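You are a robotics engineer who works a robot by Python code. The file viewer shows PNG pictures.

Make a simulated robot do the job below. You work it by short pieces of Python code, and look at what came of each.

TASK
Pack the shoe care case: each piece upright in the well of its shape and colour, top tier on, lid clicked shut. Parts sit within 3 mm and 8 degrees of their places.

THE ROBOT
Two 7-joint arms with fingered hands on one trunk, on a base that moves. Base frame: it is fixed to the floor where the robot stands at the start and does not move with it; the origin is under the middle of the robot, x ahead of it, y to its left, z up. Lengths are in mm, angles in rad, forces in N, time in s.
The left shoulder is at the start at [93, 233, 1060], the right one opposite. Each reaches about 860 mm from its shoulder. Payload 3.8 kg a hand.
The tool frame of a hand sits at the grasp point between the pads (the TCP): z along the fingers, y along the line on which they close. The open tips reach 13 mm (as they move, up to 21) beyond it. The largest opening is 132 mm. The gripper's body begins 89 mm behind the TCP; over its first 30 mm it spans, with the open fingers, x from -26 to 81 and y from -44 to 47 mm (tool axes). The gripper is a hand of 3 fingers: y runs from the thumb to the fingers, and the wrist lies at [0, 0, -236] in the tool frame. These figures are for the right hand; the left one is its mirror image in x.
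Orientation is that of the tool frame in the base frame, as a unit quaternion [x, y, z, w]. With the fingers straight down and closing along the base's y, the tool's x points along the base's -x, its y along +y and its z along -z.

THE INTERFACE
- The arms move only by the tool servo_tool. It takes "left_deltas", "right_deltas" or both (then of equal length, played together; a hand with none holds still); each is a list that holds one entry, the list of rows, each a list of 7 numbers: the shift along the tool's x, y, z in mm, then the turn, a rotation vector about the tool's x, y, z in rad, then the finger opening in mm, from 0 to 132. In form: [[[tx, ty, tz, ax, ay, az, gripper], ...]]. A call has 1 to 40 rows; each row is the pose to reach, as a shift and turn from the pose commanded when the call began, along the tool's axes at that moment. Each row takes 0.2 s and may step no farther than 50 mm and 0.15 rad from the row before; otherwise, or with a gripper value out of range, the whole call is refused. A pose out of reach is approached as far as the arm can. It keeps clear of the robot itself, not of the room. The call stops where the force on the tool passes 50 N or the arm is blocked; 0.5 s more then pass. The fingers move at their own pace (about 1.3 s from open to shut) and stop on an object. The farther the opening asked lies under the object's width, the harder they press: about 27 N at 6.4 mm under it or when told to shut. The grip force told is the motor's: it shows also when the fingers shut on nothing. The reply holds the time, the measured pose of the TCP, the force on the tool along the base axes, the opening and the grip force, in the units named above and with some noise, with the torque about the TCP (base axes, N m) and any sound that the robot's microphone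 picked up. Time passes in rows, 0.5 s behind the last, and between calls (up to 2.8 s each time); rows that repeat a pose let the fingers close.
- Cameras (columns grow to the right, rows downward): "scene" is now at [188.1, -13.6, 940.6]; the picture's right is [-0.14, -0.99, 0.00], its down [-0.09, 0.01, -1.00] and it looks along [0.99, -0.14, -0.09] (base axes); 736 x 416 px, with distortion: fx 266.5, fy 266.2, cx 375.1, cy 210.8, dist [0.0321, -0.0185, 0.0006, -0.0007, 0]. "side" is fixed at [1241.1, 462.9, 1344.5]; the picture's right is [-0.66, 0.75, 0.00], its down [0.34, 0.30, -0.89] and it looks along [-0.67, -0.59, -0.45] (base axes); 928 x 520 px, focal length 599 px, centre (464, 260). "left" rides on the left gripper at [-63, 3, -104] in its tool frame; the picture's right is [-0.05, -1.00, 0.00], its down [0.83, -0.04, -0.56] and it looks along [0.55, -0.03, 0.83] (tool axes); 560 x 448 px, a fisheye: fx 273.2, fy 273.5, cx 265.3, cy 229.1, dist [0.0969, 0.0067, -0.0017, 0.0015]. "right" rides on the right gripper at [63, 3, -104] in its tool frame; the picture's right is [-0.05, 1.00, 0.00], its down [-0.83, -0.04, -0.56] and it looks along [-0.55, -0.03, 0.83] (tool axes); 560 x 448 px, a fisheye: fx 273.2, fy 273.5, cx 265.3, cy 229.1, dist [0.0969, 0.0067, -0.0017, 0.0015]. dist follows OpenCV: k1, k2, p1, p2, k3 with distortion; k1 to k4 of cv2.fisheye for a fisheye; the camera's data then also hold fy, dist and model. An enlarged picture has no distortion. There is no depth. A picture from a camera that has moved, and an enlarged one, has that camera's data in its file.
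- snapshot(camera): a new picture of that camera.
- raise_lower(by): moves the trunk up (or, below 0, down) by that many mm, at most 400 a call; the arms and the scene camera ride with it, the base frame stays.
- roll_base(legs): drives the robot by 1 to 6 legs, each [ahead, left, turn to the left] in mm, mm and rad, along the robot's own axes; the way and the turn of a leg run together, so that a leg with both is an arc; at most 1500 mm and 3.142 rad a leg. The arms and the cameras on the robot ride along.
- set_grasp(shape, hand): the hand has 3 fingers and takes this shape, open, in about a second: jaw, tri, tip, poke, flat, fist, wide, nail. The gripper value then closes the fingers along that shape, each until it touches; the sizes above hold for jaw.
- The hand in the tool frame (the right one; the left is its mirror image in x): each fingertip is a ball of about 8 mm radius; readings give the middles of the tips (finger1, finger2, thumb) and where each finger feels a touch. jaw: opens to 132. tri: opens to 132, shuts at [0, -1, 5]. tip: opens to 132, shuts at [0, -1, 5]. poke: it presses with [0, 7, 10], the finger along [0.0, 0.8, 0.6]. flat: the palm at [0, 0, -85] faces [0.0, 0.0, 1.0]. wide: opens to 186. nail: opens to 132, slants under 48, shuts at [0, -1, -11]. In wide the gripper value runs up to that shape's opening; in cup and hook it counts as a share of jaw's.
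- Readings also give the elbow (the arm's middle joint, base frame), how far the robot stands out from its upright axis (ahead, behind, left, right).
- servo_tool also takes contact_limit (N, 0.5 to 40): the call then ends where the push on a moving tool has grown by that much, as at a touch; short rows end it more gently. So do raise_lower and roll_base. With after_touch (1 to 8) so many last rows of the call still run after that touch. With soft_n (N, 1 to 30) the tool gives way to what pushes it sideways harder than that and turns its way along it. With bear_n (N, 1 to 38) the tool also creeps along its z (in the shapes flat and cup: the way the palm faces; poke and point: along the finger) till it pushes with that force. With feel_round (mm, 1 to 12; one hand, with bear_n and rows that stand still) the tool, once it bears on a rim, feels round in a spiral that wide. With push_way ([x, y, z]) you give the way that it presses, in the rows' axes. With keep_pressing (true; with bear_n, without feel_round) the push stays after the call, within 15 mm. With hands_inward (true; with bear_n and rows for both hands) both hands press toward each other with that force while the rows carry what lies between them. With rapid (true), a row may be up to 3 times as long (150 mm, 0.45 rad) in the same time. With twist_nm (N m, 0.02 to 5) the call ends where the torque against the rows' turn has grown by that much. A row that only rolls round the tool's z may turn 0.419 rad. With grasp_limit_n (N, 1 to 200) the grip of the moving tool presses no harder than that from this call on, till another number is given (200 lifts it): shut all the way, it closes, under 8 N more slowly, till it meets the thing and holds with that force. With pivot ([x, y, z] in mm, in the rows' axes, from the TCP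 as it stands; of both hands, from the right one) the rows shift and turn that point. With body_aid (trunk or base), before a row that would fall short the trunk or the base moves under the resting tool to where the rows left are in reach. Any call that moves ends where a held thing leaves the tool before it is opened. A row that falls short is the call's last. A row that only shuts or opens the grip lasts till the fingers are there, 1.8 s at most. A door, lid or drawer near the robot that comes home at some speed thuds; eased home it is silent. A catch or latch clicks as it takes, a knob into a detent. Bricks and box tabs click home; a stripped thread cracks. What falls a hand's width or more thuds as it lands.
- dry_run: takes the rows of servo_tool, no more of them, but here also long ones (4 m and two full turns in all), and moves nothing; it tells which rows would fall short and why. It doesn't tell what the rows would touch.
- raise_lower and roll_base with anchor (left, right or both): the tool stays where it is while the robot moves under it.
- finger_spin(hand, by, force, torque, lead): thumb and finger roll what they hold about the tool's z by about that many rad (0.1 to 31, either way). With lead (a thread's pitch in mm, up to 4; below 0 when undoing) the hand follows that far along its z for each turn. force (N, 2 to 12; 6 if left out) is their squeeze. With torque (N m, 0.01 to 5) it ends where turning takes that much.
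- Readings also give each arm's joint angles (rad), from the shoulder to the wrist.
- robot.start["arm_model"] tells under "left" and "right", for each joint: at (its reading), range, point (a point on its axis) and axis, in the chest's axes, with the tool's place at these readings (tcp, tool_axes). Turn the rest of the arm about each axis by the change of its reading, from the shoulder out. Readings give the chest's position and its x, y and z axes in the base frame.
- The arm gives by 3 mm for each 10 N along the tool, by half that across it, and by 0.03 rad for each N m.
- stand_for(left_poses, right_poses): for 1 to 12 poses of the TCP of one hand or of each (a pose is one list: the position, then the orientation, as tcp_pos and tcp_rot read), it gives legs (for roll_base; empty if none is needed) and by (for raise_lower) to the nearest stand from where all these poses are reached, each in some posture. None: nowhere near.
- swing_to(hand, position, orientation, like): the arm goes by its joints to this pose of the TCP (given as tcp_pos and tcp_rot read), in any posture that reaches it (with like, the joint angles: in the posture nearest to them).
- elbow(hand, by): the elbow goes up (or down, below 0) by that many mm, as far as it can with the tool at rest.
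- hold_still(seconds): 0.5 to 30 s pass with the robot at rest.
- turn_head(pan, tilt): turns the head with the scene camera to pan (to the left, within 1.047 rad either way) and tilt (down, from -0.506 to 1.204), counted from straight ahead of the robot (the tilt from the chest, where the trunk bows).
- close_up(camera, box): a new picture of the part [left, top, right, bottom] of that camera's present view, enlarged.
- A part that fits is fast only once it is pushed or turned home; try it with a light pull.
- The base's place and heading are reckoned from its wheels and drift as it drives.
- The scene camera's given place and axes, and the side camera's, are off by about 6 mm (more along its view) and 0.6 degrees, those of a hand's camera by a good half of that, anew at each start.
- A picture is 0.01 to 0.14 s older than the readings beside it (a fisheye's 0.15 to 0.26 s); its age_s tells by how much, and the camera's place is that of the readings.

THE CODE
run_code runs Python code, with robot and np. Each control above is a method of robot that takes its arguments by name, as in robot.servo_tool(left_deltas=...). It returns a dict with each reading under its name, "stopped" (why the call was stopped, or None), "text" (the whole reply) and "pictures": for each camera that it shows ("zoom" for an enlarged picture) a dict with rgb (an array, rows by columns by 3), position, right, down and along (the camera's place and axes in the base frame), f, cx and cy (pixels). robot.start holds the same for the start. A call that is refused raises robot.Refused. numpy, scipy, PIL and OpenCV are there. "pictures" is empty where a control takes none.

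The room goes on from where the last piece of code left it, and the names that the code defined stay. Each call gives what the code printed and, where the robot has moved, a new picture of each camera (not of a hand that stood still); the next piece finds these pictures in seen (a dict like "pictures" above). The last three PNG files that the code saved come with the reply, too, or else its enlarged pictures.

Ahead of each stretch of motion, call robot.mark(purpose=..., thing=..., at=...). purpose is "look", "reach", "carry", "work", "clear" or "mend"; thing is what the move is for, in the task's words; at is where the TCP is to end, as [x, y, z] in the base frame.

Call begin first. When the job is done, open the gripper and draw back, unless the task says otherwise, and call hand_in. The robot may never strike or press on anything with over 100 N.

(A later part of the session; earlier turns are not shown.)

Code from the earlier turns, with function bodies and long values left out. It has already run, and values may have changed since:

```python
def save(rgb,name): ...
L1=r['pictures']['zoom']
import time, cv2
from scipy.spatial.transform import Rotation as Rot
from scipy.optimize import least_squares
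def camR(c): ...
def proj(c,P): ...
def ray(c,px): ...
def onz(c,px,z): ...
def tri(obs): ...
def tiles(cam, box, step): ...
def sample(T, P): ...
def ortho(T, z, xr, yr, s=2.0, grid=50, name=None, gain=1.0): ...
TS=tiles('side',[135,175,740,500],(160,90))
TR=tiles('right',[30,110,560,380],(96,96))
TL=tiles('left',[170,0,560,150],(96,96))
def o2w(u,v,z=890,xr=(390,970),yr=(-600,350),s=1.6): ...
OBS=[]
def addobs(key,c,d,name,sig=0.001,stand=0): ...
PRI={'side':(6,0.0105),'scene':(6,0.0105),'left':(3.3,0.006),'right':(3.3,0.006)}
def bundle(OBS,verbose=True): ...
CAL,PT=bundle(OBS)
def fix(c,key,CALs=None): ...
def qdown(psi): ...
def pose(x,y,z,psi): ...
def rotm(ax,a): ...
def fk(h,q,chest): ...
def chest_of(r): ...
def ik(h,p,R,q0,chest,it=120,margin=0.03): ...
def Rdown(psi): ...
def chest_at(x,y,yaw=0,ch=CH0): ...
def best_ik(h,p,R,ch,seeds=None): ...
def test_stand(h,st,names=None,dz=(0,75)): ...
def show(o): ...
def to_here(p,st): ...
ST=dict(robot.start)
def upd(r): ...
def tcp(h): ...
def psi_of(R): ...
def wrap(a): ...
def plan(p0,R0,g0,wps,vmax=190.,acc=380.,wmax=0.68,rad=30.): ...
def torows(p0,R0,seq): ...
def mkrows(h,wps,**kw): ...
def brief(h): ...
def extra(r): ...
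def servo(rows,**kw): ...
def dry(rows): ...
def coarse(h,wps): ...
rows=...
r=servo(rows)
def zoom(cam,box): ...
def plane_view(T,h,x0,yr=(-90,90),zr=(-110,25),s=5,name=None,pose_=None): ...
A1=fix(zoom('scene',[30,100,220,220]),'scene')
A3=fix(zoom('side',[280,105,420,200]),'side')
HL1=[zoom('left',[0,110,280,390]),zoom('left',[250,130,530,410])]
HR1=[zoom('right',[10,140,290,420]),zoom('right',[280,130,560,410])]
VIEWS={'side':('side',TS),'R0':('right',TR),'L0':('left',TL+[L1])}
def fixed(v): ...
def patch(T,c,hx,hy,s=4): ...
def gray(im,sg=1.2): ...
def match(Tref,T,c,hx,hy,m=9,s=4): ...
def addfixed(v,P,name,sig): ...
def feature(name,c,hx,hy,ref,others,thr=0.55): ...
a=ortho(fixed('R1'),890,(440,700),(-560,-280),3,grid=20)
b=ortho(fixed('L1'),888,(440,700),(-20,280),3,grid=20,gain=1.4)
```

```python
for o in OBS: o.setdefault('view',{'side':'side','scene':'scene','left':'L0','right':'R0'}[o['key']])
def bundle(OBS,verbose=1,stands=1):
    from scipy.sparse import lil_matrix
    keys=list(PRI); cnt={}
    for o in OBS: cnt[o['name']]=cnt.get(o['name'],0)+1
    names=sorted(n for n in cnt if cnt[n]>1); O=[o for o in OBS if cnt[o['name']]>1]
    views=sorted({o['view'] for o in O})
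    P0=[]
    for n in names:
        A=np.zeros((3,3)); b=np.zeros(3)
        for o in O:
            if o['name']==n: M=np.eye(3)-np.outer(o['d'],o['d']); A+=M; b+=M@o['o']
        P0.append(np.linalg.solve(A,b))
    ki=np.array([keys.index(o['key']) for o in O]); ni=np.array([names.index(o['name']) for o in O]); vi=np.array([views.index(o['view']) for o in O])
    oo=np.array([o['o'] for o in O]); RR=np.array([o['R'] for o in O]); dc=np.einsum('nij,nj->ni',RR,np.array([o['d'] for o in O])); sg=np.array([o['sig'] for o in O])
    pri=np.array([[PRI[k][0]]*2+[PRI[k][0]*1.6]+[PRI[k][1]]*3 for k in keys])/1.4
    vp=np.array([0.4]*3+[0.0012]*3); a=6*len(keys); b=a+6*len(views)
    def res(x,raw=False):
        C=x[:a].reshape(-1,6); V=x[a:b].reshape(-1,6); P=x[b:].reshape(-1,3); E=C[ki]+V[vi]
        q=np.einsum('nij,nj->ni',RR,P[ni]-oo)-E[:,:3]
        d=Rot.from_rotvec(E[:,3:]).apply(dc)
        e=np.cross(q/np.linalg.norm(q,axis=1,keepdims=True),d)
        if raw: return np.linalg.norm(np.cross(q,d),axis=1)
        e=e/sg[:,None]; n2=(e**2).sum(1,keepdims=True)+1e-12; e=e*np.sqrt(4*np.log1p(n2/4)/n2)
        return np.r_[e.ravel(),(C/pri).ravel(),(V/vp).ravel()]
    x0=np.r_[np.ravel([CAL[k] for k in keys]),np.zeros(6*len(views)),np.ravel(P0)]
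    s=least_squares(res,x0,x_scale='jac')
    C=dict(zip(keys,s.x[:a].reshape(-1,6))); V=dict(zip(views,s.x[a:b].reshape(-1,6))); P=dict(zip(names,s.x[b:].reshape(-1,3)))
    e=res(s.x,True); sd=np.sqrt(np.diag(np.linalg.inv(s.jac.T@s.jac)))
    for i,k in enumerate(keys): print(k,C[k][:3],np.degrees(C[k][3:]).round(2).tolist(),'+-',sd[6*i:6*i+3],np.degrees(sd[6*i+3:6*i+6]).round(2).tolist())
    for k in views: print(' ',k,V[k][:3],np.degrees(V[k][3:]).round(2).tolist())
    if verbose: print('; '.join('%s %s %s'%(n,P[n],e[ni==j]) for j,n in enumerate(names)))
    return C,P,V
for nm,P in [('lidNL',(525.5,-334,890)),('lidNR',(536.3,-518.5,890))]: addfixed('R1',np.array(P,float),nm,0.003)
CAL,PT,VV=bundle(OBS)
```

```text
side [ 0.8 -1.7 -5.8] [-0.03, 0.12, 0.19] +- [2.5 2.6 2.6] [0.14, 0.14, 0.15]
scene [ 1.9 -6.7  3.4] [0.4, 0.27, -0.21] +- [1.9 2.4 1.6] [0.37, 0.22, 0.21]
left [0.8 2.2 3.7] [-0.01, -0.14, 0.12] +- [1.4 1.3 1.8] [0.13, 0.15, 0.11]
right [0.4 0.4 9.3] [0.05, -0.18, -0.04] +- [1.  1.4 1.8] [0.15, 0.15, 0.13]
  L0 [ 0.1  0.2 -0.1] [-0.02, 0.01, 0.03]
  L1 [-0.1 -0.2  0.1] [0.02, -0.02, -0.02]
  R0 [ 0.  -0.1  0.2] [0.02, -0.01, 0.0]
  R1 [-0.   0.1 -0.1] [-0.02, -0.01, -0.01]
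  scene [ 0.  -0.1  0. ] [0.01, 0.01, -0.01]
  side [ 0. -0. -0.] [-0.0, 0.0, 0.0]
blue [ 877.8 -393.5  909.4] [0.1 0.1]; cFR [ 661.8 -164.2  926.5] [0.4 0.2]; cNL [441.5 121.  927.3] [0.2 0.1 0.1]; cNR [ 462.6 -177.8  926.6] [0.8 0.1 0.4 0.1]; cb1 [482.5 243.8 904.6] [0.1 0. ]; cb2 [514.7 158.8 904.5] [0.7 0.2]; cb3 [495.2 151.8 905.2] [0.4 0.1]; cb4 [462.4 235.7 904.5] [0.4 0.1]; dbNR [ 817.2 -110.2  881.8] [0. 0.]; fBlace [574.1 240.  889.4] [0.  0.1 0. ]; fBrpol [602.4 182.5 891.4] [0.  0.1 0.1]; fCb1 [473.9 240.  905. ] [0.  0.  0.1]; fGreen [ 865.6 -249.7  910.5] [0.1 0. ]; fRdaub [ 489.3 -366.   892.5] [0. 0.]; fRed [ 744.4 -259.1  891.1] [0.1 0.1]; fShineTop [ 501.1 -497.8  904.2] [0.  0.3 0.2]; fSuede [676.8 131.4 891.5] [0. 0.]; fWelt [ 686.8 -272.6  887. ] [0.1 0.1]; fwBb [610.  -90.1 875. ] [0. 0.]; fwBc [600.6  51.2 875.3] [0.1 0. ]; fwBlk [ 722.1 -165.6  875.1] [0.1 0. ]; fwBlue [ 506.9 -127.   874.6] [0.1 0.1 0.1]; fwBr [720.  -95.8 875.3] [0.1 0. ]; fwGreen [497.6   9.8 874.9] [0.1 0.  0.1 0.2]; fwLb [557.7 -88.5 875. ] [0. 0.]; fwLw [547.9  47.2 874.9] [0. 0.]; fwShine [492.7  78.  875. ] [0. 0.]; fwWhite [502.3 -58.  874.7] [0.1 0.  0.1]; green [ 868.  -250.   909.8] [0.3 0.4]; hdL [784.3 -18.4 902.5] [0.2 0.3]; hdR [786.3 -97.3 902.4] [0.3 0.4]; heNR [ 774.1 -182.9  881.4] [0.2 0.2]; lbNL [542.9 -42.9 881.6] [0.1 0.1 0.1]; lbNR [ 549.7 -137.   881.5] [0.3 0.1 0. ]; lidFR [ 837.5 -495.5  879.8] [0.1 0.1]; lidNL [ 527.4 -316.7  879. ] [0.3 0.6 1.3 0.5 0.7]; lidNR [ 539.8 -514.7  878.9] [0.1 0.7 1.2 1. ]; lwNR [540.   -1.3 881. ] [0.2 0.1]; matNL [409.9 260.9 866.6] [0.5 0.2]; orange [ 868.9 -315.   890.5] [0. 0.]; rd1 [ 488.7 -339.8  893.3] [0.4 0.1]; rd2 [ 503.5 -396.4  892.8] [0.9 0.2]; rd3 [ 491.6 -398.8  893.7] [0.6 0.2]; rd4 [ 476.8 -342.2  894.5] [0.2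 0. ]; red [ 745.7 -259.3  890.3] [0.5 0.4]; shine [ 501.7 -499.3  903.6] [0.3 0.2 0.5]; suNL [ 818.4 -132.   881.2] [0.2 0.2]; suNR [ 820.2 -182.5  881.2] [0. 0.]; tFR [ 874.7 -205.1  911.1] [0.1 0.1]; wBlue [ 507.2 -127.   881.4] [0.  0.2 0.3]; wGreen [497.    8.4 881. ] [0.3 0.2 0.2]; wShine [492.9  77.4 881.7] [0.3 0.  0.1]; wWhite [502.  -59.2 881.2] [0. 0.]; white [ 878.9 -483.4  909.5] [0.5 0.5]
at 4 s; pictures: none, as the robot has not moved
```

```python
ZM=871.5; ZI=881.4; ZF=874.6
def Rz(d): return rotm([0,0,1],np.radians(d))
# pieces: local x = short side, local y = long side; pose = centre of the bottom face
PC={}
def addp(n,shape,dims,x,y,yaw,h,fil=1.0,label=None): PC[n]=dict(shape=shape,dims=list(dims),p=np.array([x,y,ZM],float),R=Rz(yaw),h=h,fil=fil,label=label)
addp('blace','box',(19.3,92),574.5,240.3,95.3,18); addp('wlace','box',(19.3,92),855.5,182,4.2,18)
addp('cbrush','box',(39,114),488.7,197.5,20.8,33.5,2.5,(22,90.6)); addp('bbrush','box',(39,114),675.5,211.5,18.4,33.5,2.5,(22,90.6))
addp('bdaub','box',(24,75),764.5,121,103.3,21.7,2,(12.7,59)); addp('rdaub','box',(24,75),490,-369.3,14.7,21.7,2,(12.7,59))
addp('suede','box',(24,48),682,129.3,86.8,20); addp('welt','box',(18.3,42),686.8,-272.3,-11,15.6); addp('heel','box',(18.3,56),756,-518,95,16)
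for n,x,y in [('brpol',602.4,181.7),('blpol',785,195),('red',745.5,-259.2),('orange',868.9,-315)]: addp(n,'cyl',(56,56),x,y,0,19.7,1.5)
for n,x,y in [('green',867,-250),('blue',877.8,-393.5),('white',878.9,-483.4)]: addp(n,'cyl',(43,43),x,y,0,38.5,2.5)
addp('shine','cyl',(35,35),501.5,-498.6,0,32.5,3)
CN={'case':dict(p=np.array([551.6,-21.6,ZM]),R=Rz(4.13),H=55.3,wells={'cbrush':[54.55,68.9,42.2,117],'bbrush':[54.6,-61.9,42.2,117],'wlace':[1.2,68.7,22,94.7],'blace':[1.3,-67.9,22,94.7],
   'shine':[-51.9,103.3,38.2,0],'green':[-51.8,34.8,46.2,0],'white':[-51.8,-33.2,46.2,0],'blue':[-52,-101.7,46.2,0]}),
    'tier':dict(p=np.array([770.1,-58.2,ZM]),R=Rz(1.77),H=39.6,wells={})}
for n,(x,y,a,b) in {'blpol':(722.6,-164.75,59,0),'brpol':(720.75,-94.5,59,0),'red':(718.4,-24.5,59,0),'orange':(716.1,45.3,59,0),'welt':(777,37.6,21.4,45.2),'heel':(783,-152.6,21.3,59.2),'suede':(831.9,-155.9,27,51),'bdaub':(829.6,-70,27.2,78.2),'rdaub':(826.3,29.6,27.2,78.2)}.items():
    l=Rz(1.77).T@(np.array([x,y,0])-[769.5,-57.5,0]); CN['tier']['wells'][n]=[l[0],l[1],a,b]
LID=dict(p=np.array([682.5,-406,ZM]),R=Rz(93.6))
def cont_of(n): return 'case' if n in CN['case']['wells'] else 'tier'
def solids(skip=(),T=None):
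    S_=[]
    def box(o,c,hs,n): S_.append(('box',o['p']+o['R']@np.array(c,float),o['R'],np.array(hs,float),n))
    for k,o in CN.items():
        if k in skip: continue
        H=o['H']; zc=H/2
        for s in(-1,1): box(o,(s*97,0,zc),(3,150,zc),k+'wall'); box(o,(0,s*147,zc),(100,3,zc),k+'wall')
        box(o,(0,0,(ZI-ZM)/2),(94,144,(ZI-ZM)/2),k+'insert')
        if k=='case': box(o,(87,-137,zc),(7,7,zc),'post')
        else: box(o,(10.5,0,15.5),(5.3,39.5,15.5),'handle')
    if 'lid' not in skip: box(LID,(0,0,4),(100,150,4),'lid'); box(LID,(0,0,24),(5,50,16),'lidhandle')
    for n,o in PC.items():
        if n in skip: continue
        c=o['p']+o['R']@[0,0,o['h']/2]; S_.append((o['shape'],c,o['R'],np.array([o['dims'][0]/2,o['dims'][1]/2,o['h']/2]),n))
    S_.append(('box',np.array([670,-140,ZM-20]),Rz(4.1),np.array([250,420,20.]),'mat'))
    return S_
def sdf1(s,P):
    q=(P-s[1])@s[2]
    d=np.abs(q)-s[3] if s[0]=='box' else np.stack([np.hypot(q[...,0],q[...,1])-s[3][0],np.abs(q[...,2])-s[3][2]],-1)
    return np.linalg.norm(np.maximum(d,0),axis=-1)+np.minimum(d.max(-1),0)
def finger_pts(tf,tt,n=5):
    out=[];lab=[]
    def chain(x,sg,t,dip,pip,nm):
        J=np.array([[x,sg*t,5],[x,sg*(t+dip[0]),5-dip[1]],[x,sg*(t+pip[0]),5-pip[1]],[x,sg*29,-95]])
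        for i,r in enumerate((8.2,8.8,10.5)):
            for f in np.linspace(0,1,n+2*i): out.append(np.r_[J[i]+(J[i+1]-J[i])*f,r]); lab.append(nm+str(i))
    I=np.interp
    for x in(12,-12): chain(x,1,tf,(I(tf,[10,36,65,74],[17,16.3,7,2]),I(tf,[10,36,74],[16,16,22])),(I(tf,[10,25,36,74],[32,25.7,21.6,-3]),49),'f')
    chain(0,-1,tt,(I(tt,[10,26,37,75],[10.5,7,4.5,-6]),20),(I(tt,[10,26,37,75],[32,24,17.5,-13]),49),'t')
    return np.array(out),lab
def hand_balls(h,pose_=None,tips=None):
    p,R=pose_ or tcp(h); tips=tips or ST[h+'_fingertips']
    F,_=finger_pts((tips[0][1]+tips[1][1])/2,-tips[2][1],7); return np.c_[p+F[:,:3]@R.T,F[:,3]]
def rect_edges(a,b,step=2.5,inset=2.5):
    E=[]
    for s in(-1,1):
        for t in np.linspace(-b/2+inset,b/2-inset,max(3,int(b/step))): E.append([s*a/2,t,s,0])
        for t in np.linspace(-a/2+inset,a/2-inset,max(5,int(a/step*1.5))): E.append([t,s*b/2,0,s])
    return np.array(E,float)
def circ_edges(d,step=2.5):
    a=np.linspace(0,2*np.pi,int(np.pi*d/step),endpoint=False); return np.c_[d/2*np.cos(a),d/2*np.sin(a),np.cos(a),np.sin(a)]
def piece_edges(o,cam):
    """silhouette (and label) samples in the piece's frame: points, outward horizontal normals"""
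    c=o['R'].T@(cam-o['p']); f=o['fil']; out=[]
    E=rect_edges(*o['dims'],inset=f+1.5) if o['shape']=='box' else circ_edges(o['dims'][0])
    for e in E:
        n=np.array([e[2],e[3],0]); base=np.array([e[0],e[1],0])-f*n
        front=(c-[e[0],e[1],0])@n>0; ff=min(f,1.0) if front else f
        if front and o['label']: continue
        ctr=np.array([e[0],e[1],0])-ff*n+[0,0,ff if front else o['h']-ff]; v=c-ctr; a,b=v@n,v[2]; m=(b*n-a*np.array([0,0,1.]))/np.hypot(a,b)
        out.append(np.r_[ctr+ff*m,n])
    if o['label']:
        for e in rect_edges(*o['label'],inset=1.5): out.append([e[0],e[1],o['h'],e[2],e[3],0])
    return np.array(out)
def well_edges(k,cam,names=None,rim=True):
    o=CN[k]; c=o['R'].T@(cam-o['p']); out=[]; tag=[]
    for n,w in o['wells'].items():
        if (names and n not in names) or PC[n].get('placed'): continue
        for e in (rect_edges(w[2],w[3]) if w[3] else circ_edges(w[2])):
            P=np.array([w[0]+e[0],w[1]+e[1],ZI-ZM]); nn=np.array([e[2],e[3],0]); sl=(c-P)@nn/(c[2]-P[2])
            if -0.3<sl<0.0: continue     # wall seen edge-on: two edges close together
            out.append(np.r_[P,nn]); tag.append(n)
    if rim:
        for a,b in((200,300),(188,288)):
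            for e in rect_edges(a,b,6,20): out.append([e[0],e[1],o['H'],e[2],e[3],0]); tag.append('rim')
    return np.array(out),np.array(tag)
def visible(P,cam,S_,balls=None,mg=0.8):
    d=cam-P; L=np.linalg.norm(d,axis=1,keepdims=True); d=d/L; ok=np.ones(len(P),bool)
    ts=np.r_[np.arange(2.5,40,1.5),np.arange(40,220,3)]; Q=P[:,None]+d[:,None]*ts[None,:,None]
    lo=Q.reshape(-1,3).min(0); hi=Q.reshape(-1,3).max(0)
    for s in S_:
        rr=np.linalg.norm(s[3])
        if s[4]=='mat' or 'insert' in s[4] or (s[1]+rr<lo).any() or (s[1]-rr>hi).any(): continue
        ok&=((sdf1(s,Q)>np.minimum(mg,ts*0.08-0.4))|(ts[None]>L)).all(1)
    if balls is not None:
        w=balls[None,:,:3]-P[:,None]; t=np.clip(np.einsum('nbk,nk->nb',w,d),0,L); ok&=(np.linalg.norm(w-t[...,None]*d[:,None],axis=2)>balls[None,:,3]+2.5).all(1)
    return ok
def search(T,P,N,w,sig=None):
    """look for an edge along the horizontal normal; returns offset (mm) and strength"""
    st=0.1; us=np.arange(-w-1,w+1+1e-6,st); Tn=np.cross([0,0,1.],N); Tn/=np.linalg.norm(Tn,axis=1,keepdims=True); prof=0; ok=np.ones(len(P),bool)
    for t in(-0.8,-0.4,0,0.4,0.8):
        im=sample(T,P[:,None]+N[:,None]*us[None,:,None]+Tn[:,None]*t).astype(np.float32); ok&=(im.sum(2)>0).all(1); prof=prof+np.sqrt(im+4)*16/5
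    from scipy.ndimage import gaussian_filter1d
    g=np.linalg.norm(gaussian_filter1d(prof,2.5,axis=1,order=1),axis=2)/st
    pk=np.zeros_like(g,bool); pk[:,1:-1]=(g[:,1:-1]>=g[:,:-2])&(g[:,1:-1]>g[:,2:]); pk&=np.abs(us)[None]<=w
    sc=np.where(pk,np.sqrt(g)*np.exp(-0.5*(us/(sig or w*0.7))**2)[None],0); j=np.clip(sc.argmax(1),1,len(us)-2); i=np.arange(len(P))
    a,b,c=g[i,j-1],g[i,j],g[i,j+1]; u=us[j]+st*np.clip((a-c)/(2*(a-2*b+c)-1e-9),-1,1)
    return u,np.where(ok&(sc.max(1)>0),b,0)
def fit_pose(o,edgefn,views,skip,free=(1,1,1,0),ws=(3,1.5,0.9),prior=(3,3,3,3),thr=10,extra_solids=None):
    """o: dict with p,R (updated in place). views: list of (tiles, balls). free: x,y,yaw,z"""
    tot=np.zeros(4); free=np.array(free,bool)
    for w in ws:
        S_=solids(skip) if extra_solids is None else extra_solids(); A=[];U=[];W=[];dbg=[]
        for T,balls in views:
            cam=T[0]['position']; E=edgefn(cam); P=o['p']+E[:,:3]@o['R'].T; N=E[:,3:]@o['R'].T; N[:,2]=0; N/=np.linalg.norm(N,axis=1,keepdims=True)
            v=visible(P,cam,S_,balls); P,N=P[v],N[v]
            if not len(P): dbg.append((P,P,np.zeros(0,bool))); continue
            u,g=search(T,P,N,w); k=g>thr; dbg.append((P,P+N*u[:,None],k)); P,N,u,g=P[k],N[k],u[k],g[k]; r=P-o['p']
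            sl=np.einsum('ij,ij->i',cam-P,N)/(cam[2]-P[:,2])
            A.append(np.c_[N[:,0],N[:,1],np.radians(r[:,0]*N[:,1]-r[:,1]*N[:,0]),-sl]); U.append(u); W.append(np.minimum(1,g/40)/(1+sl**2))
        A=np.vstack(A)[:,free]; U=np.concatenate(U); W=np.concatenate(W); x=np.zeros(free.sum()); pr=np.diag(1/np.array(prior,float)[free]**2)
        for it in range(15):
            e=U-A@x; ww=W/(1+(e/max(0.3,w*0.8**it*0.6))**2)/0.5**2
            Hm=A.T@(A*ww[:,None])+pr; x=np.linalg.solve(Hm,A.T@(ww*U)-pr@tot[free])
        d=np.zeros(4); d[free]=x; tot+=d; o['p']=o['p']+[d[0],d[1],d[3]]; o['R']=Rz(d[2])@o['R']
    e=U-A@x
    return dict(d=tot,n=len(U),med=float(np.median(np.abs(e))),bias=float(np.median(e)),sd=np.sqrt(np.diag(np.linalg.inv(Hm))),dbg=dbg)
def yaw_of(R): return np.degrees(np.arctan2(R[1,0],R[0,0]))
def rep(n,o,f): print('%-7s'%n,np.round(o['p'],1),'yaw %.2f'%yaw_of(o['R']),'d',f['d'].round(2).tolist(),'n',f['n'],'med %.2f bias %.2f'%(f['med'],f['bias']),'sd',f['sd'].round(2).tolist())
def st_pose(r,h): return (np.array(r[h+'_tcp_pos'],float),Rot.from_quat(r[h+'_tcp_rot']).as_matrix())
BALL={'side':None,'R0':hand_balls('right',st_pose(robot.start,'right'),robot.start['right_fingertips']),'L0':hand_balls('left',st_pose(robot.start,'left'),robot.start['left_fingertips']),'R1':hand_balls('right'),'L1':hand_balls('left')}
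ALLV=[(fixed(v),BALL[v]) for v in BALL]
for k in CN:
    f=fit_pose(CN[k],lambda cam:well_edges(k,cam)[0],ALLV[:3],(),free=(1,1,1,1),ws=(1.5,0.9)); rep(k,CN[k],f)
for n,o in PC.items():
    f=fit_pose(o,lambda cam:piece_edges(o,cam),ALLV,(n,),free=(1,1,o['shape']=='box',0)); rep(n,o,f)
```

```text
case    [551.9 -21.2 871.5] yaw 4.07 d [0.34, 0.35, -0.06, 0.0] n 2048 med 0.30 bias 0.14 sd [0.02, 0.03, 0.02, 0.03]
tier    [770.4 -57.9 871.7] yaw 1.80 d [0.26, 0.28, 0.03, 0.19] n 1481 med 0.28 bias -0.00 sd [0.04, 0.04, 0.02, 0.03]
blace   [576.5 241.5 871.5] yaw 95.90 d [2.01, 1.16, 0.6, 0.0] n 330 med 0.22 bias 0.17 sd [0.09, 0.04, 0.1]
wlace   [857.2 182.7 871.5] yaw 4.37 d [1.73, 0.68, 0.17, 0.0] n 58 med 0.05 bias 0.03 sd [0.11, 0.16, 0.24]
cbrush  [489.2 197.9 871.5] yaw 20.94 d [0.49, 0.43, 0.14, 0.0] n 621 med 0.23 bias -0.04 sd [0.04, 0.04, 0.07]
bbrush  [677.  212.5 871.5] yaw 18.60 d [1.53, 0.99, 0.2, 0.0] n 336 med 0.33 bias 0.27 sd [0.06, 0.07, 0.12]
bdaub   [766.  121.7 871.5] yaw 103.21 d [1.51, 0.7, -0.09, 0.0] n 99 med 0.11 bias 0.02 sd [0.22, 0.09, 0.22]
rdaub   [ 490.3 -369.4  871.5] yaw 14.90 d [0.33, -0.13, 0.2, 0.0] n 314 med 0.30 bias 0.01 sd [0.05, 0.12, 0.15]
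suede   [681.7 129.8 871.5] yaw 85.59 d [-0.35, 0.51, -1.21, 0.0] n 96 med 0.15 bias 0.05 sd [0.13, 0.1, 0.43]
welt    [ 687.7 -273.8  871.5] yaw -11.46 d [0.94, -1.48, -0.46, 0.0] n 65 med 0.07 bias -0.07 sd [0.16, 0.11, 0.67]
heel    [ 755.4 -518.9  871.5] yaw 95.42 d [-0.58, -0.89, 0.42, 0.0] n 38 med 0.07 bias 0.04 sd [0.26, 0.28, 0.96]
brpol   [602.1 181.7 871.5] yaw 0.00 d [-0.33, -0.03, 0.0, 0.0] n 163 med 0.23 bias -0.16 sd [0.08, 0.07]
blpol   [785.2 195.1 871.5] yaw 0.00 d [0.2, 0.08, 0.0, 0.0] n 51 med 0.10 bias -0.03 sd [0.16, 0.14]
red     [ 745.5 -258.6  871.5] yaw 0.00 d [-0.05, 0.65, 0.0, 0.0] n 99 med 0.21 bias -0.18 sd [0.13, 0.12]
orange  [ 868.7 -314.8  871.5] yaw 0.00 d [-0.15, 0.17, 0.0, 0.0] n 128 med 0.34 bias -0.17 sd [0.13, 0.13]
green   [ 868.1 -249.8  871.5] yaw 0.00 d [1.13, 0.2, 0.0, 0.0] n 81 med 0.20 bias 0.06 sd [0.16, 0.13]
blue    [ 878.2 -393.3  871.5] yaw 0.00 d [0.43, 0.25, 0.0, 0.0] n 81 med 0.30 bias 0.14 sd [0.17, 0.16]
white   [ 879.3 -482.9  871.5] yaw 0.00 d [0.44, 0.53, 0.0, 0.0] n 70 med 0.24 bias -0.01 sd [0.2, 0.17]
shine   [ 500.6 -499.   871.5] yaw 0.00 d [-0.95, -0.35, 0.0, 0.0] n 93 med 0.34 bias 0.02 sd [0.12, 0.13]
at 4 s; pictures: none, as the robot has not moved
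```

```python
def overlay(c,pts,col=(255,0,255),im=None,up=1):
    if im is None:
        im=np.ascontiguousarray((255*(np.asarray(c['rgb'])/255.)**(1/1.25)).astype(np.uint8))
        if up!=1: im=cv2.resize(im,None,fx=up,fy=up,interpolation=cv2.INTER_CUBIC)
    if len(pts):
        for u,v in (proj(c,pts)+0.5)*up-0.5:
            if abs(u)<5000 and abs(v)<5000: cv2.circle(im,(int(round(u*16)),int(round(v*16))),16,col,-1,cv2.LINE_AA,4)
    return im
def model_pts(c,balls=None,names=None,wells=True,S_=None):
    cam=c['position']; out=[]
    for n,o in PC.items():
        if names is not None and n not in names: continue
        P=o['p']+piece_edges(o,cam)[:,:3]@o['R'].T; out.append(P[visible(P,cam,solids((n,)),balls)])
    if wells:
        for k,o in CN.items():
            E=well_edges(k,cam)[0]; P=o['p']+E[:,:3]@o['R'].T; out.append(P[visible(P,cam,solids(),balls)])
    return np.vstack(out)
def fit_wells(k,views,apply=True):
    o=CN[k]
    for n,w in o['wells'].items():
        if PC[n].get('placed'): continue
        t=dict(p=o['p']+o['R']@[w[0],w[1],0],R=o['R'].copy())
        def ef(cam):
            E=well_edges(k,cam,[n],False)[0].reshape(-1,6).copy(); E[:,0]-=w[0]; E[:,1]-=w[1]; return E
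        f=fit_pose(t,ef,views,(),free=(1,1,0,0),ws=(1.5,0.9),prior=(1,1,1,1)); l=o['R'].T@(t['p']-o['p'])
        print(n,np.round(w,1),'->',l[:2].round(2).tolist(),'n',f['n'],'med %.2f bias %.2f'%(f['med'],f['bias']),f['sd'].round(2).tolist())
        if apply: w[0],w[1]=l[:2]
for k in CN: CN[k]['p'][2]=ZM; fit_wells(k,ALLV[:3])
c1=fixed('L1')[0]; c2=fixed('R1')[0]
save(np.hstack([overlay(c1,model_pts(c1,BALL['L1']),up=1.5),overlay(c2,model_pts(c2,BALL['R1']),up=1.5)]),'z1.png')
```

```text
cbrush [ 54.6  68.9  42.2 117. ] -> [54.66, 69.31] n 112 med 0.12 bias 0.01 [0.08, 0.13]
bbrush [ 54.6 -61.9  42.2 117. ] -> [54.59, -61.95] n 242 med 0.17 bias 0.06 [0.05, 0.08]
wlace [ 1.2 68.7 22.  94.7] -> [0.87, 69.61] n 152 med 0.24 bias 0.16 [0.08, 0.15]
blace [  1.3 -67.9  22.   94.7] -> [1.3, -67.98] n 242 med 0.29 bias 0.23 [0.07, 0.09]
shine [-51.9 103.3  38.2   0. ] -> [-51.81, 103.49] n 107 med 0.28 bias 0.13 [0.11, 0.12]
green [-51.8  34.8  46.2   0. ] -> [-51.93, 34.55] n 114 med 0.21 bias 0.05 [0.1, 0.11]
white [-51.8 -33.2  46.2   0. ] -> [-51.95, -33.77] n 112 med 0.13 bias 0.10 [0.1, 0.11]
blue [ -52.  -101.7   46.2    0. ] -> [-51.94, -101.84] n 150 med 0.16 bias 0.03 [0.09, 0.09]
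blpol [ -50.2 -105.8   59.     0. ] -> [-49.62, -105.23] n 110 med 0.19 bias -0.09 [0.13, 0.11]
brpol [-49.9 -35.5  59.    0. ] -> [-49.7, -35.02] n 110 med 0.24 bias 0.04 [0.14, 0.11]
red [-50.1  34.6  59.    0. ] -> [-49.99, 34.97] n 99 med 0.33 bias -0.12 [0.14, 0.13]
orange [-50.2 104.4  59.    0. ] -> [-50.26, 105.0] n 56 med 0.19 bias -0.15 [0.16, 0.16]
welt [10.4 94.8 21.4 45.2] -> [9.81, 94.86] n 77 med 0.37 bias -0.26 [0.16, 0.17]
heel [ 10.6 -95.5  21.3  59.2] -> [10.13, -95.22] n 125 med 0.17 bias -0.13 [0.12, 0.1]
suede [  59.3 -100.3   27.    51. ] -> [59.61, -100.36] n 99 med 0.11 bias -0.01 [0.13, 0.12]
bdaub [ 59.7 -14.4  27.2  78.2] -> [59.71, -14.85] n 113 med 0.21 bias 0.01 [0.13, 0.14]
rdaub [59.5 85.3 27.2 78.2] -> [60.23, 86.6] n 89 med 0.12 bias -0.05 [0.16, 0.14]
at 4 s; pictures: z1.png
```

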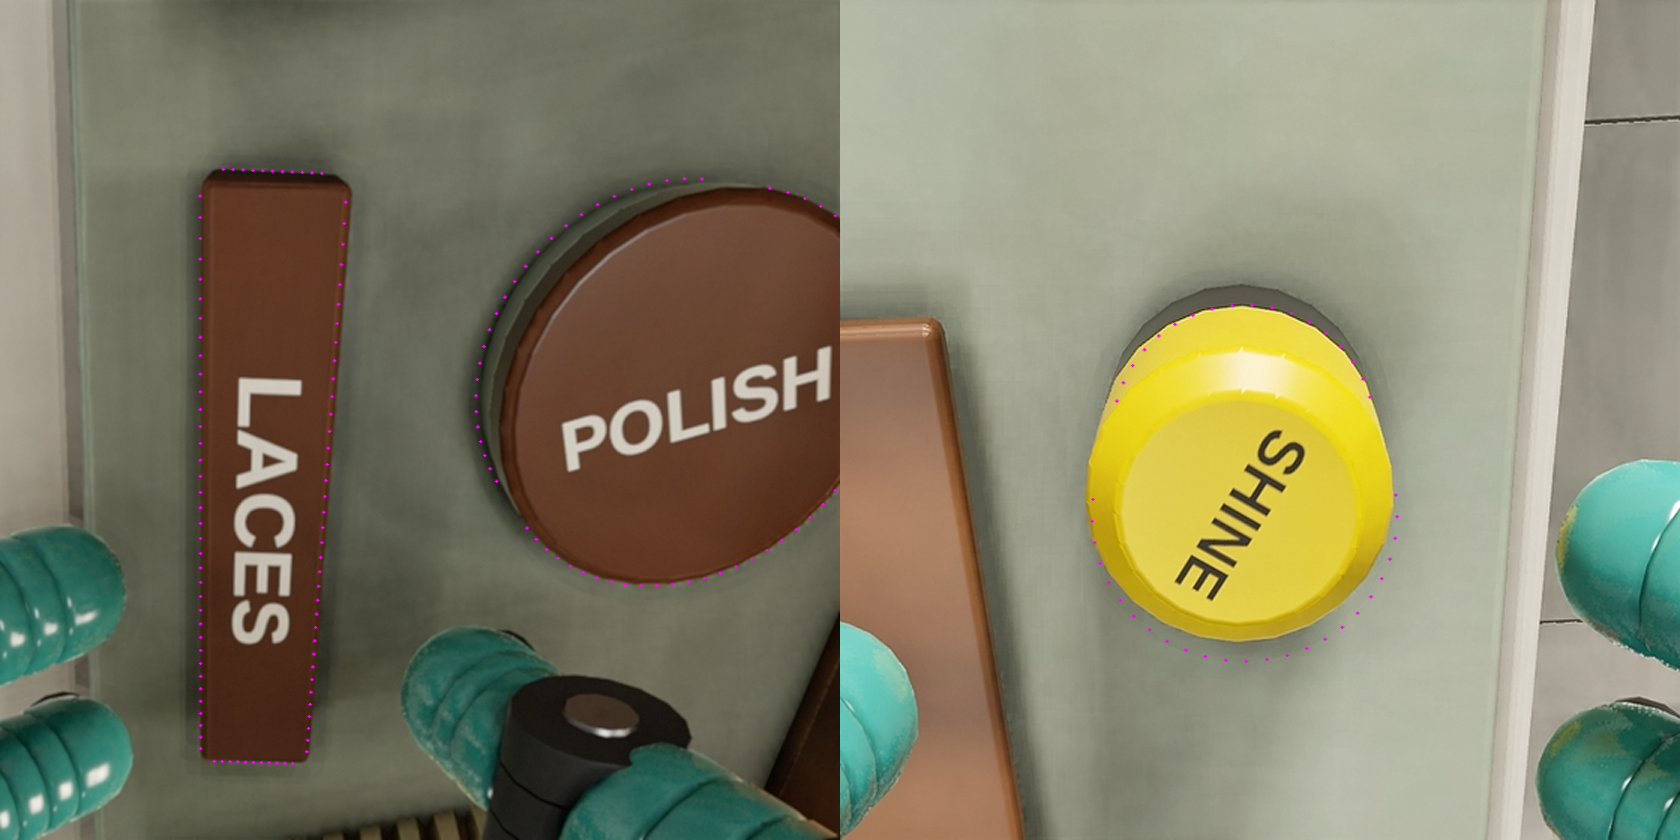

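```python
for n,v in {'cbrush':(54.6,69.3),'wlace':(1.1,69.3),'blace':(1.2,-68)}.items(): CN['case']['wells'][n][:2]=v
for n,v in {'blpol':(-49.8,-105.1),'brpol':(-49.8,-35),'red':(-49.9,35),'orange':(-50,105),'welt':(10,95),'heel':(10.1,-95.2),'suede':(59.7,-100.3),'bdaub':(59.7,-14.8),'rdaub':(59.9,86.2)}.items(): CN['tier']['wells'][n][:2]=v
_pe=piece_edges
def piece_edges(o,cam):
    E=_pe(o,cam)
    if o.get('topd'): E=np.vstack([E,[[e[0],e[1],o['h'],e[2],e[3],0] for e in circ_edges(o['topd'],1.5)]])
    return E
o=PC['shine']; o['fil']=6; o['topd']=27; o['p'][:2]=(501,-500.5)
f=fit_pose(o,lambda cam:piece_edges(o,cam),ALLV,('shine',),free=(1,1,0,0),ws=(2,1.2,0.8)); rep('shine',o,f)
for n in('brpol','blpol','red','orange'): PC[n]['dims']=[55.6,55.6]
save(overlay(c2,model_pts(c2,BALL['R1'],['shine'],False))[120:480,100:460],'z1.png')
import copy
def well_pose(n):
    o=CN[cont_of(n)]; w=o['wells'][n]; return o['p']+o['R']@[w[0],w[1],ZF-ZM], o['R']
def grip_geo(o,end=False):
    if o['shape']=='cyl':
        r=o['dims'][0]/2+8; a=np.sqrt(r*r-144); d=(r-a-0.8)/2; return a+d,r-d,d
    w=o['dims'][1 if end else 0]/2+8; return w-0.4,w+0.4,-0.4
def hand_pose(n,p,psi,depth,tilt=0,along=0,end=False):
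    """p: centre of the piece's bottom. depth: mean tip centre below the top. tilt>0: wrist leans to the finger side (thumb higher)"""
    o=PC[n]; tf,tt,dl=grip_geo(o,end); R0=Rdown(psi); R=R0@rotm([1,0,0],np.radians(tilt))
    mid=p+np.array([0,0,o['h']-depth])+along*R0[:,0]
    return mid-R@np.array([0,dl,5.0]),R
def clear(n,p,psi,depth,tilt=0,along=0,end=False,op=2.5,S_=None,shift=0):
    o=PC[n]; tf,tt,dl=grip_geo(o,end); P,R=hand_pose(n,p,psi,depth,tilt,along,end); k=1/np.cos(np.radians(tilt))
    F,lab=finger_pts(tf*k+op,tt*k+op); W=P+shift*Rdown(psi)[:,1]+F[:,:3]@R.T; res={}
    for s in (S_ or solids((n,))):
        d=sdf1(s,W)-F[:,3]
        for side in 'ft':
            m=np.array([l[0]==side for l in lab]); key=side+('Z' if ('insert' in s[4] or s[4]=='mat') else ''); v=d[m].min()
            if key not in res or v<res[key][0]: res[key]=(round(float(v),1),s[4])
    return res
PC0=copy.deepcopy(PC)
ORDER=['shine','blace','brpol','wlace','bbrush','blpol','bdaub','suede','rdaub','welt','heel','green','white','blue','red','orange','cbrush']
def sim_state(n):
    for m in PC: PC[m]['p'],PC[m]['R']=PC0[m]['p'].copy(),PC0[m]['R'].copy()
    for m in ORDER[:ORDER.index(n)]: PC[m]['p'],PC[m]['R']=well_pose(m)
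print(hand_pose('blace',PC['blace']['p'],90,4,10)[1].round(2).tolist())
for n in ORDER:
    sim_state(n); o=PC[n]; wp,wR=well_pose(n); wy=yaw_of(wR); S_=solids((n,)); print('==',n)
    if o['shape']=='cyl':
        dep={'shine':8}.get(n,6 if o['h']>30 else 4.5)
        for tag,p,op in(('pick',o['p'],5),('put',wp+[0,0,2],2.5)):
            sc=[]
            for psi in range(0,360,15): c=clear(n,p,psi+(wy if tag=='put' else 0),dep,op=op,S_=S_); sc.append('%d:%.0f'%(psi,min(c['f'][0],c['t'][0])))
            print(tag,' '.join(sc))
    else:
        dep=6 if o['h']>30 else 4
        for fl in(90,-90):
            print('pick',round(yaw_of(o['R'])+fl),clear(n,o['p'],yaw_of(o['R'])+fl,dep,op=4,S_=S_),' put',round(wy+fl),clear(n,wp+[0,0,2],wy+fl,dep,S_=S_))
sim_state(ORDER[0])
```

```text
shine   [ 501.1 -501.3  871.5] yaw 0.00 d [0.07, -0.77, 0.0, 0.0] n 260 med 0.22 bias 0.07 sd [0.07, 0.07]
[[-0.0, -0.98, 0.17], [-1.0, 0.0, -0.0], [0.0, -0.17, -0.98]]
== shine
pick 0:20 15:27 30:23 45:16 60:12 75:10 90:10 105:10 120:11 135:14 150:18 165:24 180:26 195:19 210:14 225:11 240:10 255:10 270:10 285:10 300:10 315:10 330:12 345:15
put 0:-11 15:-12 30:-12 45:-7 60:-10 75:-11 90:-10 105:-11 120:-10 135:-6 150:-2 165:-5 180:-6 195:-5 210:-2 225:4 240:-0 255:-4 270:-4 285:-4 300:-1 315:-7 330:-12 345:-12
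== blace
pick 186 {'f': (-2.6, 'brpol'), 't': (49.9, 'brpol'), 'fZ': (5.8, 'mat'), 'tZ': (5.8, 'mat')}  put 94 {'f': (38.4, 'casewall'), 't': (37.2, 'casewall'), 'fZ': (1.0, 'caseinsert'), 'tZ': (1.0, 'caseinsert')}
pick 6 {'f': (46.1, 'bbrush'), 't': (6.0, 'brpol'), 'fZ': (5.8, 'mat'), 'tZ': (5.8, 'mat')}  put -86 {'f': (36.0, 'casewall'), 't': (39.5, 'casewall'), 'fZ': (1.0, 'caseinsert'), 'tZ': (1.0, 'caseinsert')}
== brpol
pick 0:-10 15:-10 30:-7 45:0 60:12 75:15 90:10 105:8 120:4 135:-6 150:-12 165:-11 180:-11 195:-12 210:-10 225:-11 240:-0 255:1 270:-2 285:-2 300:-3 315:-1 330:-3 345:-9
put 0:23 15:10 30:-1 45:-10 60:-11 75:-12 90:-10 105:-12 120:-11 135:-10 150:-1 165:10 180:23 195:24 210:14 225:5 240:-2 255:-6 270:-7 285:-6 300:-2 315:2 330:10 345:22
== wlace
pick 94 {'f': (2.8, 'blpol'), 't': (58.2, 'blpol'), 'fZ': (5.8, 'mat'), 'tZ': (5.8, 'mat')}  put 94 {'f': (1.1, 'shine'), 't': (37.3, 'casewall'), 'fZ': (1.0, 'caseinsert'), 'tZ': (1.0, 'caseinsert')}
pick -86 {'f': (56.7, 'blpol'), 't': (13.0, 'blpol'), 'fZ': (5.8, 'mat'), 'tZ': (5.8, 'mat')}  put -86 {'f': (36.1, 'casewall'), 't': (15.5, 'shine'), 'fZ': (1.0, 'caseinsert'), 'tZ': (1.0, 'caseinsert')}
== bbrush
pick 109 {'f': (40.4, 'suede'), 't': (47.4, 'blpol'), 'fZ': (19.3, 'mat'), 'tZ': (19.3, 'mat')}  put 94 {'f': (9.7, 'blace'), 't': (-6.5, 'casewall'), 'fZ': (14.5, 'caseinsert'), 'tZ': (14.5, 'caseinsert')}
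pick -71 {'f': (33.4, 'blpol'), 't': (52.2, 'suede'), 'fZ': (19.3, 'mat'), 'tZ': (19.3, 'mat')}  put -86 {'f': (-11.1, 'casewall'), 't': (9.7, 'blace'), 'fZ': (14.5, 'caseinsert'), 'tZ': (14.5, 'caseinsert')}
== blpol
pick 0:6 15:5 30:10 45:20 60:31 75:41 90:42 105:34 120:21 135:10 150:4 165:-0 180:-1 195:-1 210:-1 225:7 240:18 255:29 270:40 285:46 300:35 315:25 330:16 345:10
put 0:-11 15:-9 30:-7 45:-10 60:-11 75:-12 90:-10 105:-12 120:-11 135:-10 150:-10 165:-11 180:-10 195:-11 210:-10 225:-10 240:-6 255:-6 270:-7 285:-6 300:-2 315:-0 330:-7 345:-9
== bdaub
pick 193 {'f': (-10.5, 'tierwall'), 't': (45.0, 'tierwall'), 'fZ': (4.3, 'tierinsert'), 'tZ': (9.5, 'mat')}  put 92 {'f': (0.3, 'handle'), 't': (-3.6, 'tierwall'), 'fZ': (4.7, 'tierinsert'), 'tZ': (4.7, 'tierinsert')}
pick 13 {'f': (33.7, 'suede'), 't': (-9.9, 'tierwall'), 'fZ': (9.5, 'mat'), 'tZ': (6.2, 'tierinsert')}  put -88 {'f': (-9.6, 'tierwall'), 't': (8.9, 'handle'), 'fZ': (4.7, 'tierinsert'), 'tZ': (4.7, 'tierinsert')}
== suede
pick 176 {'f': (-10.9, 'tierwall'), 't': (38.0, 'casewall'), 'fZ': (7.8, 'mat'), 'tZ': (7.8, 'mat')}  put 92 {'f': (22.9, 'tierwall'), 't': (-4.4, 'tierwall'), 'fZ': (3.0, 'tierinsert'), 'tZ': (3.0, 'tierinsert')}
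pick -4 {'f': (27.8, 'casewall'), 't': (-2.3, 'tierwall'), 'fZ': (7.8, 'mat'), 'tZ': (7.8, 'mat')}  put -88 {'f': (-9.9, 'tierwall'), 't': (34.9, 'tierwall'), 'fZ': (3.0, 'tierinsert'), 'tZ': (3.0, 'tierinsert')}
== rdaub
pick 105 {'f': (53.2, 'lid'), 't': (10.5, 'lid'), 'fZ': (9.5, 'mat'), 'tZ': (9.5, 'mat')}  put 92 {'f': (27.1, 'handle'), 't': (-3.7, 'tierwall'), 'fZ': (4.7, 'tierinsert'), 'tZ': (4.7, 'tierinsert')}
pick -75 {'f': (8.5, 'lid'), 't': (55.6, 'lid'), 'fZ': (9.5, 'mat'), 'tZ': (9.5, 'mat')}  put -88 {'f': (-9.6, 'tierwall'), 't': (41.3, 'handle'), 'fZ': (4.7, 'tierinsert'), 'tZ': (4.7, 'tierinsert')}
== welt
pick 79 {'f': (17.6, 'lid'), 't': (2.9, 'red'), 'fZ': (3.4, 'mat'), 'tZ': (3.4, 'mat')}  put 92 {'f': (28.2, 'tierwall'), 't': (5.7, 'rdaub'), 'fZ': (-1.4, 'tierinsert'), 'tZ': (-1.4, 'tierinsert')}
pick -101 {'f': (-8.0, 'red'), 't': (29.1, 'lid'), 'fZ': (3.4, 'mat'), 'tZ': (3.4, 'mat')}  put -88 {'f': (-1.3, 'rdaub'), 't': (40.2, 'tierwall'), 'fZ': (-1.4, 'tierinsert'), 'tZ': (-1.4, 'tierinsert')}
== heel
pick 185 {'f': (30.0, 'lid'), 't': (-4.2, 'lid'), 'fZ': (3.8, 'mat'), 'tZ': (3.8, 'mat')}  put 92 {'f': (-3.5, 'blpol'), 't': (6.2, 'suede'), 'fZ': (-1.0, 'tierinsert'), 'tZ': (-1.0, 'tierinsert')}
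pick 5 {'f': (-4.2, 'lid'), 't': (30.4, 'lid'), 'fZ': (3.8, 'mat'), 'tZ': (3.8, 'mat')}  put -88 {'f': (-0.1, 'suede'), 't': (2.3, 'blpol'), 'fZ': (-1.0, 'tierinsert'), 'tZ': (-1.0, 'tierinsert')}
== green
pick 0:-4 15:-5 30:-4 45:-2 60:4 75:12 90:23 105:20 120:13 135:8 150:5 165:2 180:0 195:1 210:4 225:7 240:12 255:20 270:28 285:24 300:16 315:7 330:-3 345:-5
put 0:10 15:7 30:-0 45:-8 60:-10 75:-10 90:-10 105:-10 120:-10 135:-8 150:-0 165:10 180:11 195:13 210:14 225:6 240:1 255:-3 270:-4 285:-3 300:1 315:6 330:9 345:7
== white
pick 0:15 15:12 30:16 45:19 60:18 75:17 90:18 105:18 120:18 135:18 150:21 165:25 180:23 195:25 210:28 225:23 240:20 255:18 270:17 285:18 300:19 315:23 330:16 345:12
put 0:3 15:0 30:-0 45:-8 60:-10 75:-10 90:-10 105:-10 120:-10 135:-8 150:-0 165:7 180:5 195:7 210:13 225:6 240:1 255:-3 270:-4 285:-3 300:1 315:6 330:2 345:0
== blue
pick 0:14 15:14 30:13 45:15 60:20 75:19 90:20 105:19 120:19 135:20 150:22 165:16 180:13 195:13 210:17 225:23 240:22 255:20 270:19 285:19 300:21 315:20 330:15 345:13
put 0:-4 15:-3 30:-0 45:-8 60:-10 75:-10 90:-10 105:-10 120:-10 135:-8 150:-10 165:-10 180:-10 195:-10 210:-10 225:-8 240:0 255:-3 270:-4 285:-3 300:1 315:6 330:1 345:-3
== red
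pick 0:-11 15:-10 30:-11 45:-7 60:2 75:14 90:26 105:17 120:9 135:3 150:0 165:-3 180:-5 195:-4 210:-0 225:1 240:6 255:13 270:22 285:17 300:4 315:-5 330:-11 345:-10
put 0:-4 15:-2 30:-1 45:-10 60:-10 75:-12 90:-10 105:-12 120:-10 135:-10 150:-5 165:-7 180:-4 195:-7 210:-5 225:2 240:-2 255:-6 270:-7 285:-6 300:-2 315:5 330:5 345:-2
== orange
pick 0:30 15:20 30:10 45:2 60:-0 75:-1 90:-1 105:-1 120:-1 135:0 150:4 165:11 180:20 195:30 210:21 225:11 240:2 255:-0 270:-1 285:-1 300:1 315:5 330:12 345:21
put 0:-9 15:-11 30:-10 45:-11 60:-10 75:-11 90:-10 105:-11 120:-10 135:-10 150:-7 165:-9 180:-11 195:-9 210:-7 225:0 240:-2 255:-6 270:-7 285:-6 300:-6 315:-11 330:-10 345:-11
== cbrush
pick 111 {'f': (38.1, 'casewall'), 't': (74.0, 'casewall'), 'fZ': (19.3, 'mat'), 'tZ': (19.3, 'mat')}  put 94 {'f': (9.8, 'wlace'), 't': (-6.5, 'casewall'), 'fZ': (14.5, 'caseinsert'), 'tZ': (14.5, 'caseinsert')}
pick -69 {'f': (62.5, 'casewall'), 't': (51.2, 'casewall'), 'fZ': (19.3, 'mat'), 'tZ': (19.3, 'mat')}  put -86 {'f': (-11.2, 'casewall'), 't': (9.8, 'wlace'), 'fZ': (14.5, 'caseinsert'), 'tZ': (14.5, 'caseinsert')}
at 4 s; pictures: z1.png
```

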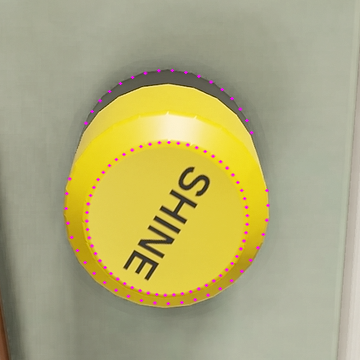

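```python
HELD={}
def descend(h,P,R,g,lim=3.0,v=60):
    return servo({h:mkrows(h,[(P,R,g)],vmax=v,acc=200)},contact_limit=lim)
def shut(h,f=10):
    return servo({h:[[0,0,0,0,0,0,0.]]*2},grasp_limit_n=f)
def attach(h,n):
    p,R=tcp(h); o=PC[n]; HELD[h]=dict(n=n,p=R.T@(o['p']-p),R=R.T@o['R'])
def carry_update(h):
    p,R=tcp(h); H=HELD[h]; o=PC[H['n']]; o['p']=p+R@H['p']; o['R']=R@H['R']
def look(h,boxes):
    return [fix(zoom(h,b),h) for b in boxes]
def measure_held(h,T,ws=(2.5,1.3,0.8)):
    carry_update(h); n=HELD[h]['n']; o=PC[n]
    f=fit_pose(o,lambda cam:piece_edges(o,cam),[(T,hand_balls(h))],(n,),free=(1,1,o['shape']=='box',0),ws=ws); rep(n,o,f); attach(h,n)
    print('  in tool',HELD[h]['p'].round(2).tolist(),'rel yaw %.2f'%wrap(psi_of(tcp(h)[1])-yaw_of(o['R']))); return f
o=PC['blace']; P,R=hand_pose('blace',o['p'],yaw_of(o['R'])-90,3.5); print(P)
robot.mark(purpose="reach",thing="brown laces",at=P.tolist())
descend('left',P,R,29); shut('left'); attach('left','blace')
T=look('left',[[130,70,410,350]]); f=measure_held('left',T)
save(overlay(T[0],model_pts(T[0],hand_balls('left'),['blace','brpol'],False),up=1.3),'z1.png')
```

```text
[576.5 241.9 891. ]
left t=6.0 [576.3 241.6 891.4] psi 5.62 tilt 0.41 F [0.3, 0.0, -0.5] w 29.0 gf 0.0 tips [[-13.1, 22.4, 5.2], [12.5, 21.9, 4.6], [-0.3, -24.0, 4.7]] q [2.09, 1.22, -1.4, 1.54, -1.38, 1.58, -0.69] stop: None
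   | left joints allow a turn about the tool's z of: [2.269, -3.665]
left t=7.4 [576.3 241.1 891.2] psi 5.62 tilt 0.41 F [0.4, -0.9, 0.1] w 16.6 gf 9.6 tips [[-12.5, 15.4, 4.9], [12.5, 15.4, 5.3], [0.6, -16.5, 3.9]] q [2.09, 1.22, -1.4, 1.54, -1.38, 1.58, -0.69] stop: None
   | left_touch: [[-11.9, 11.4, 4.9], [12.4, 10.5, 4.6], [-0.1, -9.2, 4.4]]
   | left joints allow a turn about the tool's z of: [2.269, -3.665]
blace   [576.1 242.7 871.5] yaw 95.68 d [-0.4, 1.25, -0.22, 0.0] n 69 med 0.09 bias 0.07 sd [0.15, 0.08, 0.16]
  in tool [0.12, 1.51, 19.71] rel yaw -90.07
at 7 s; pictures: scene, left, side, z1.png
```

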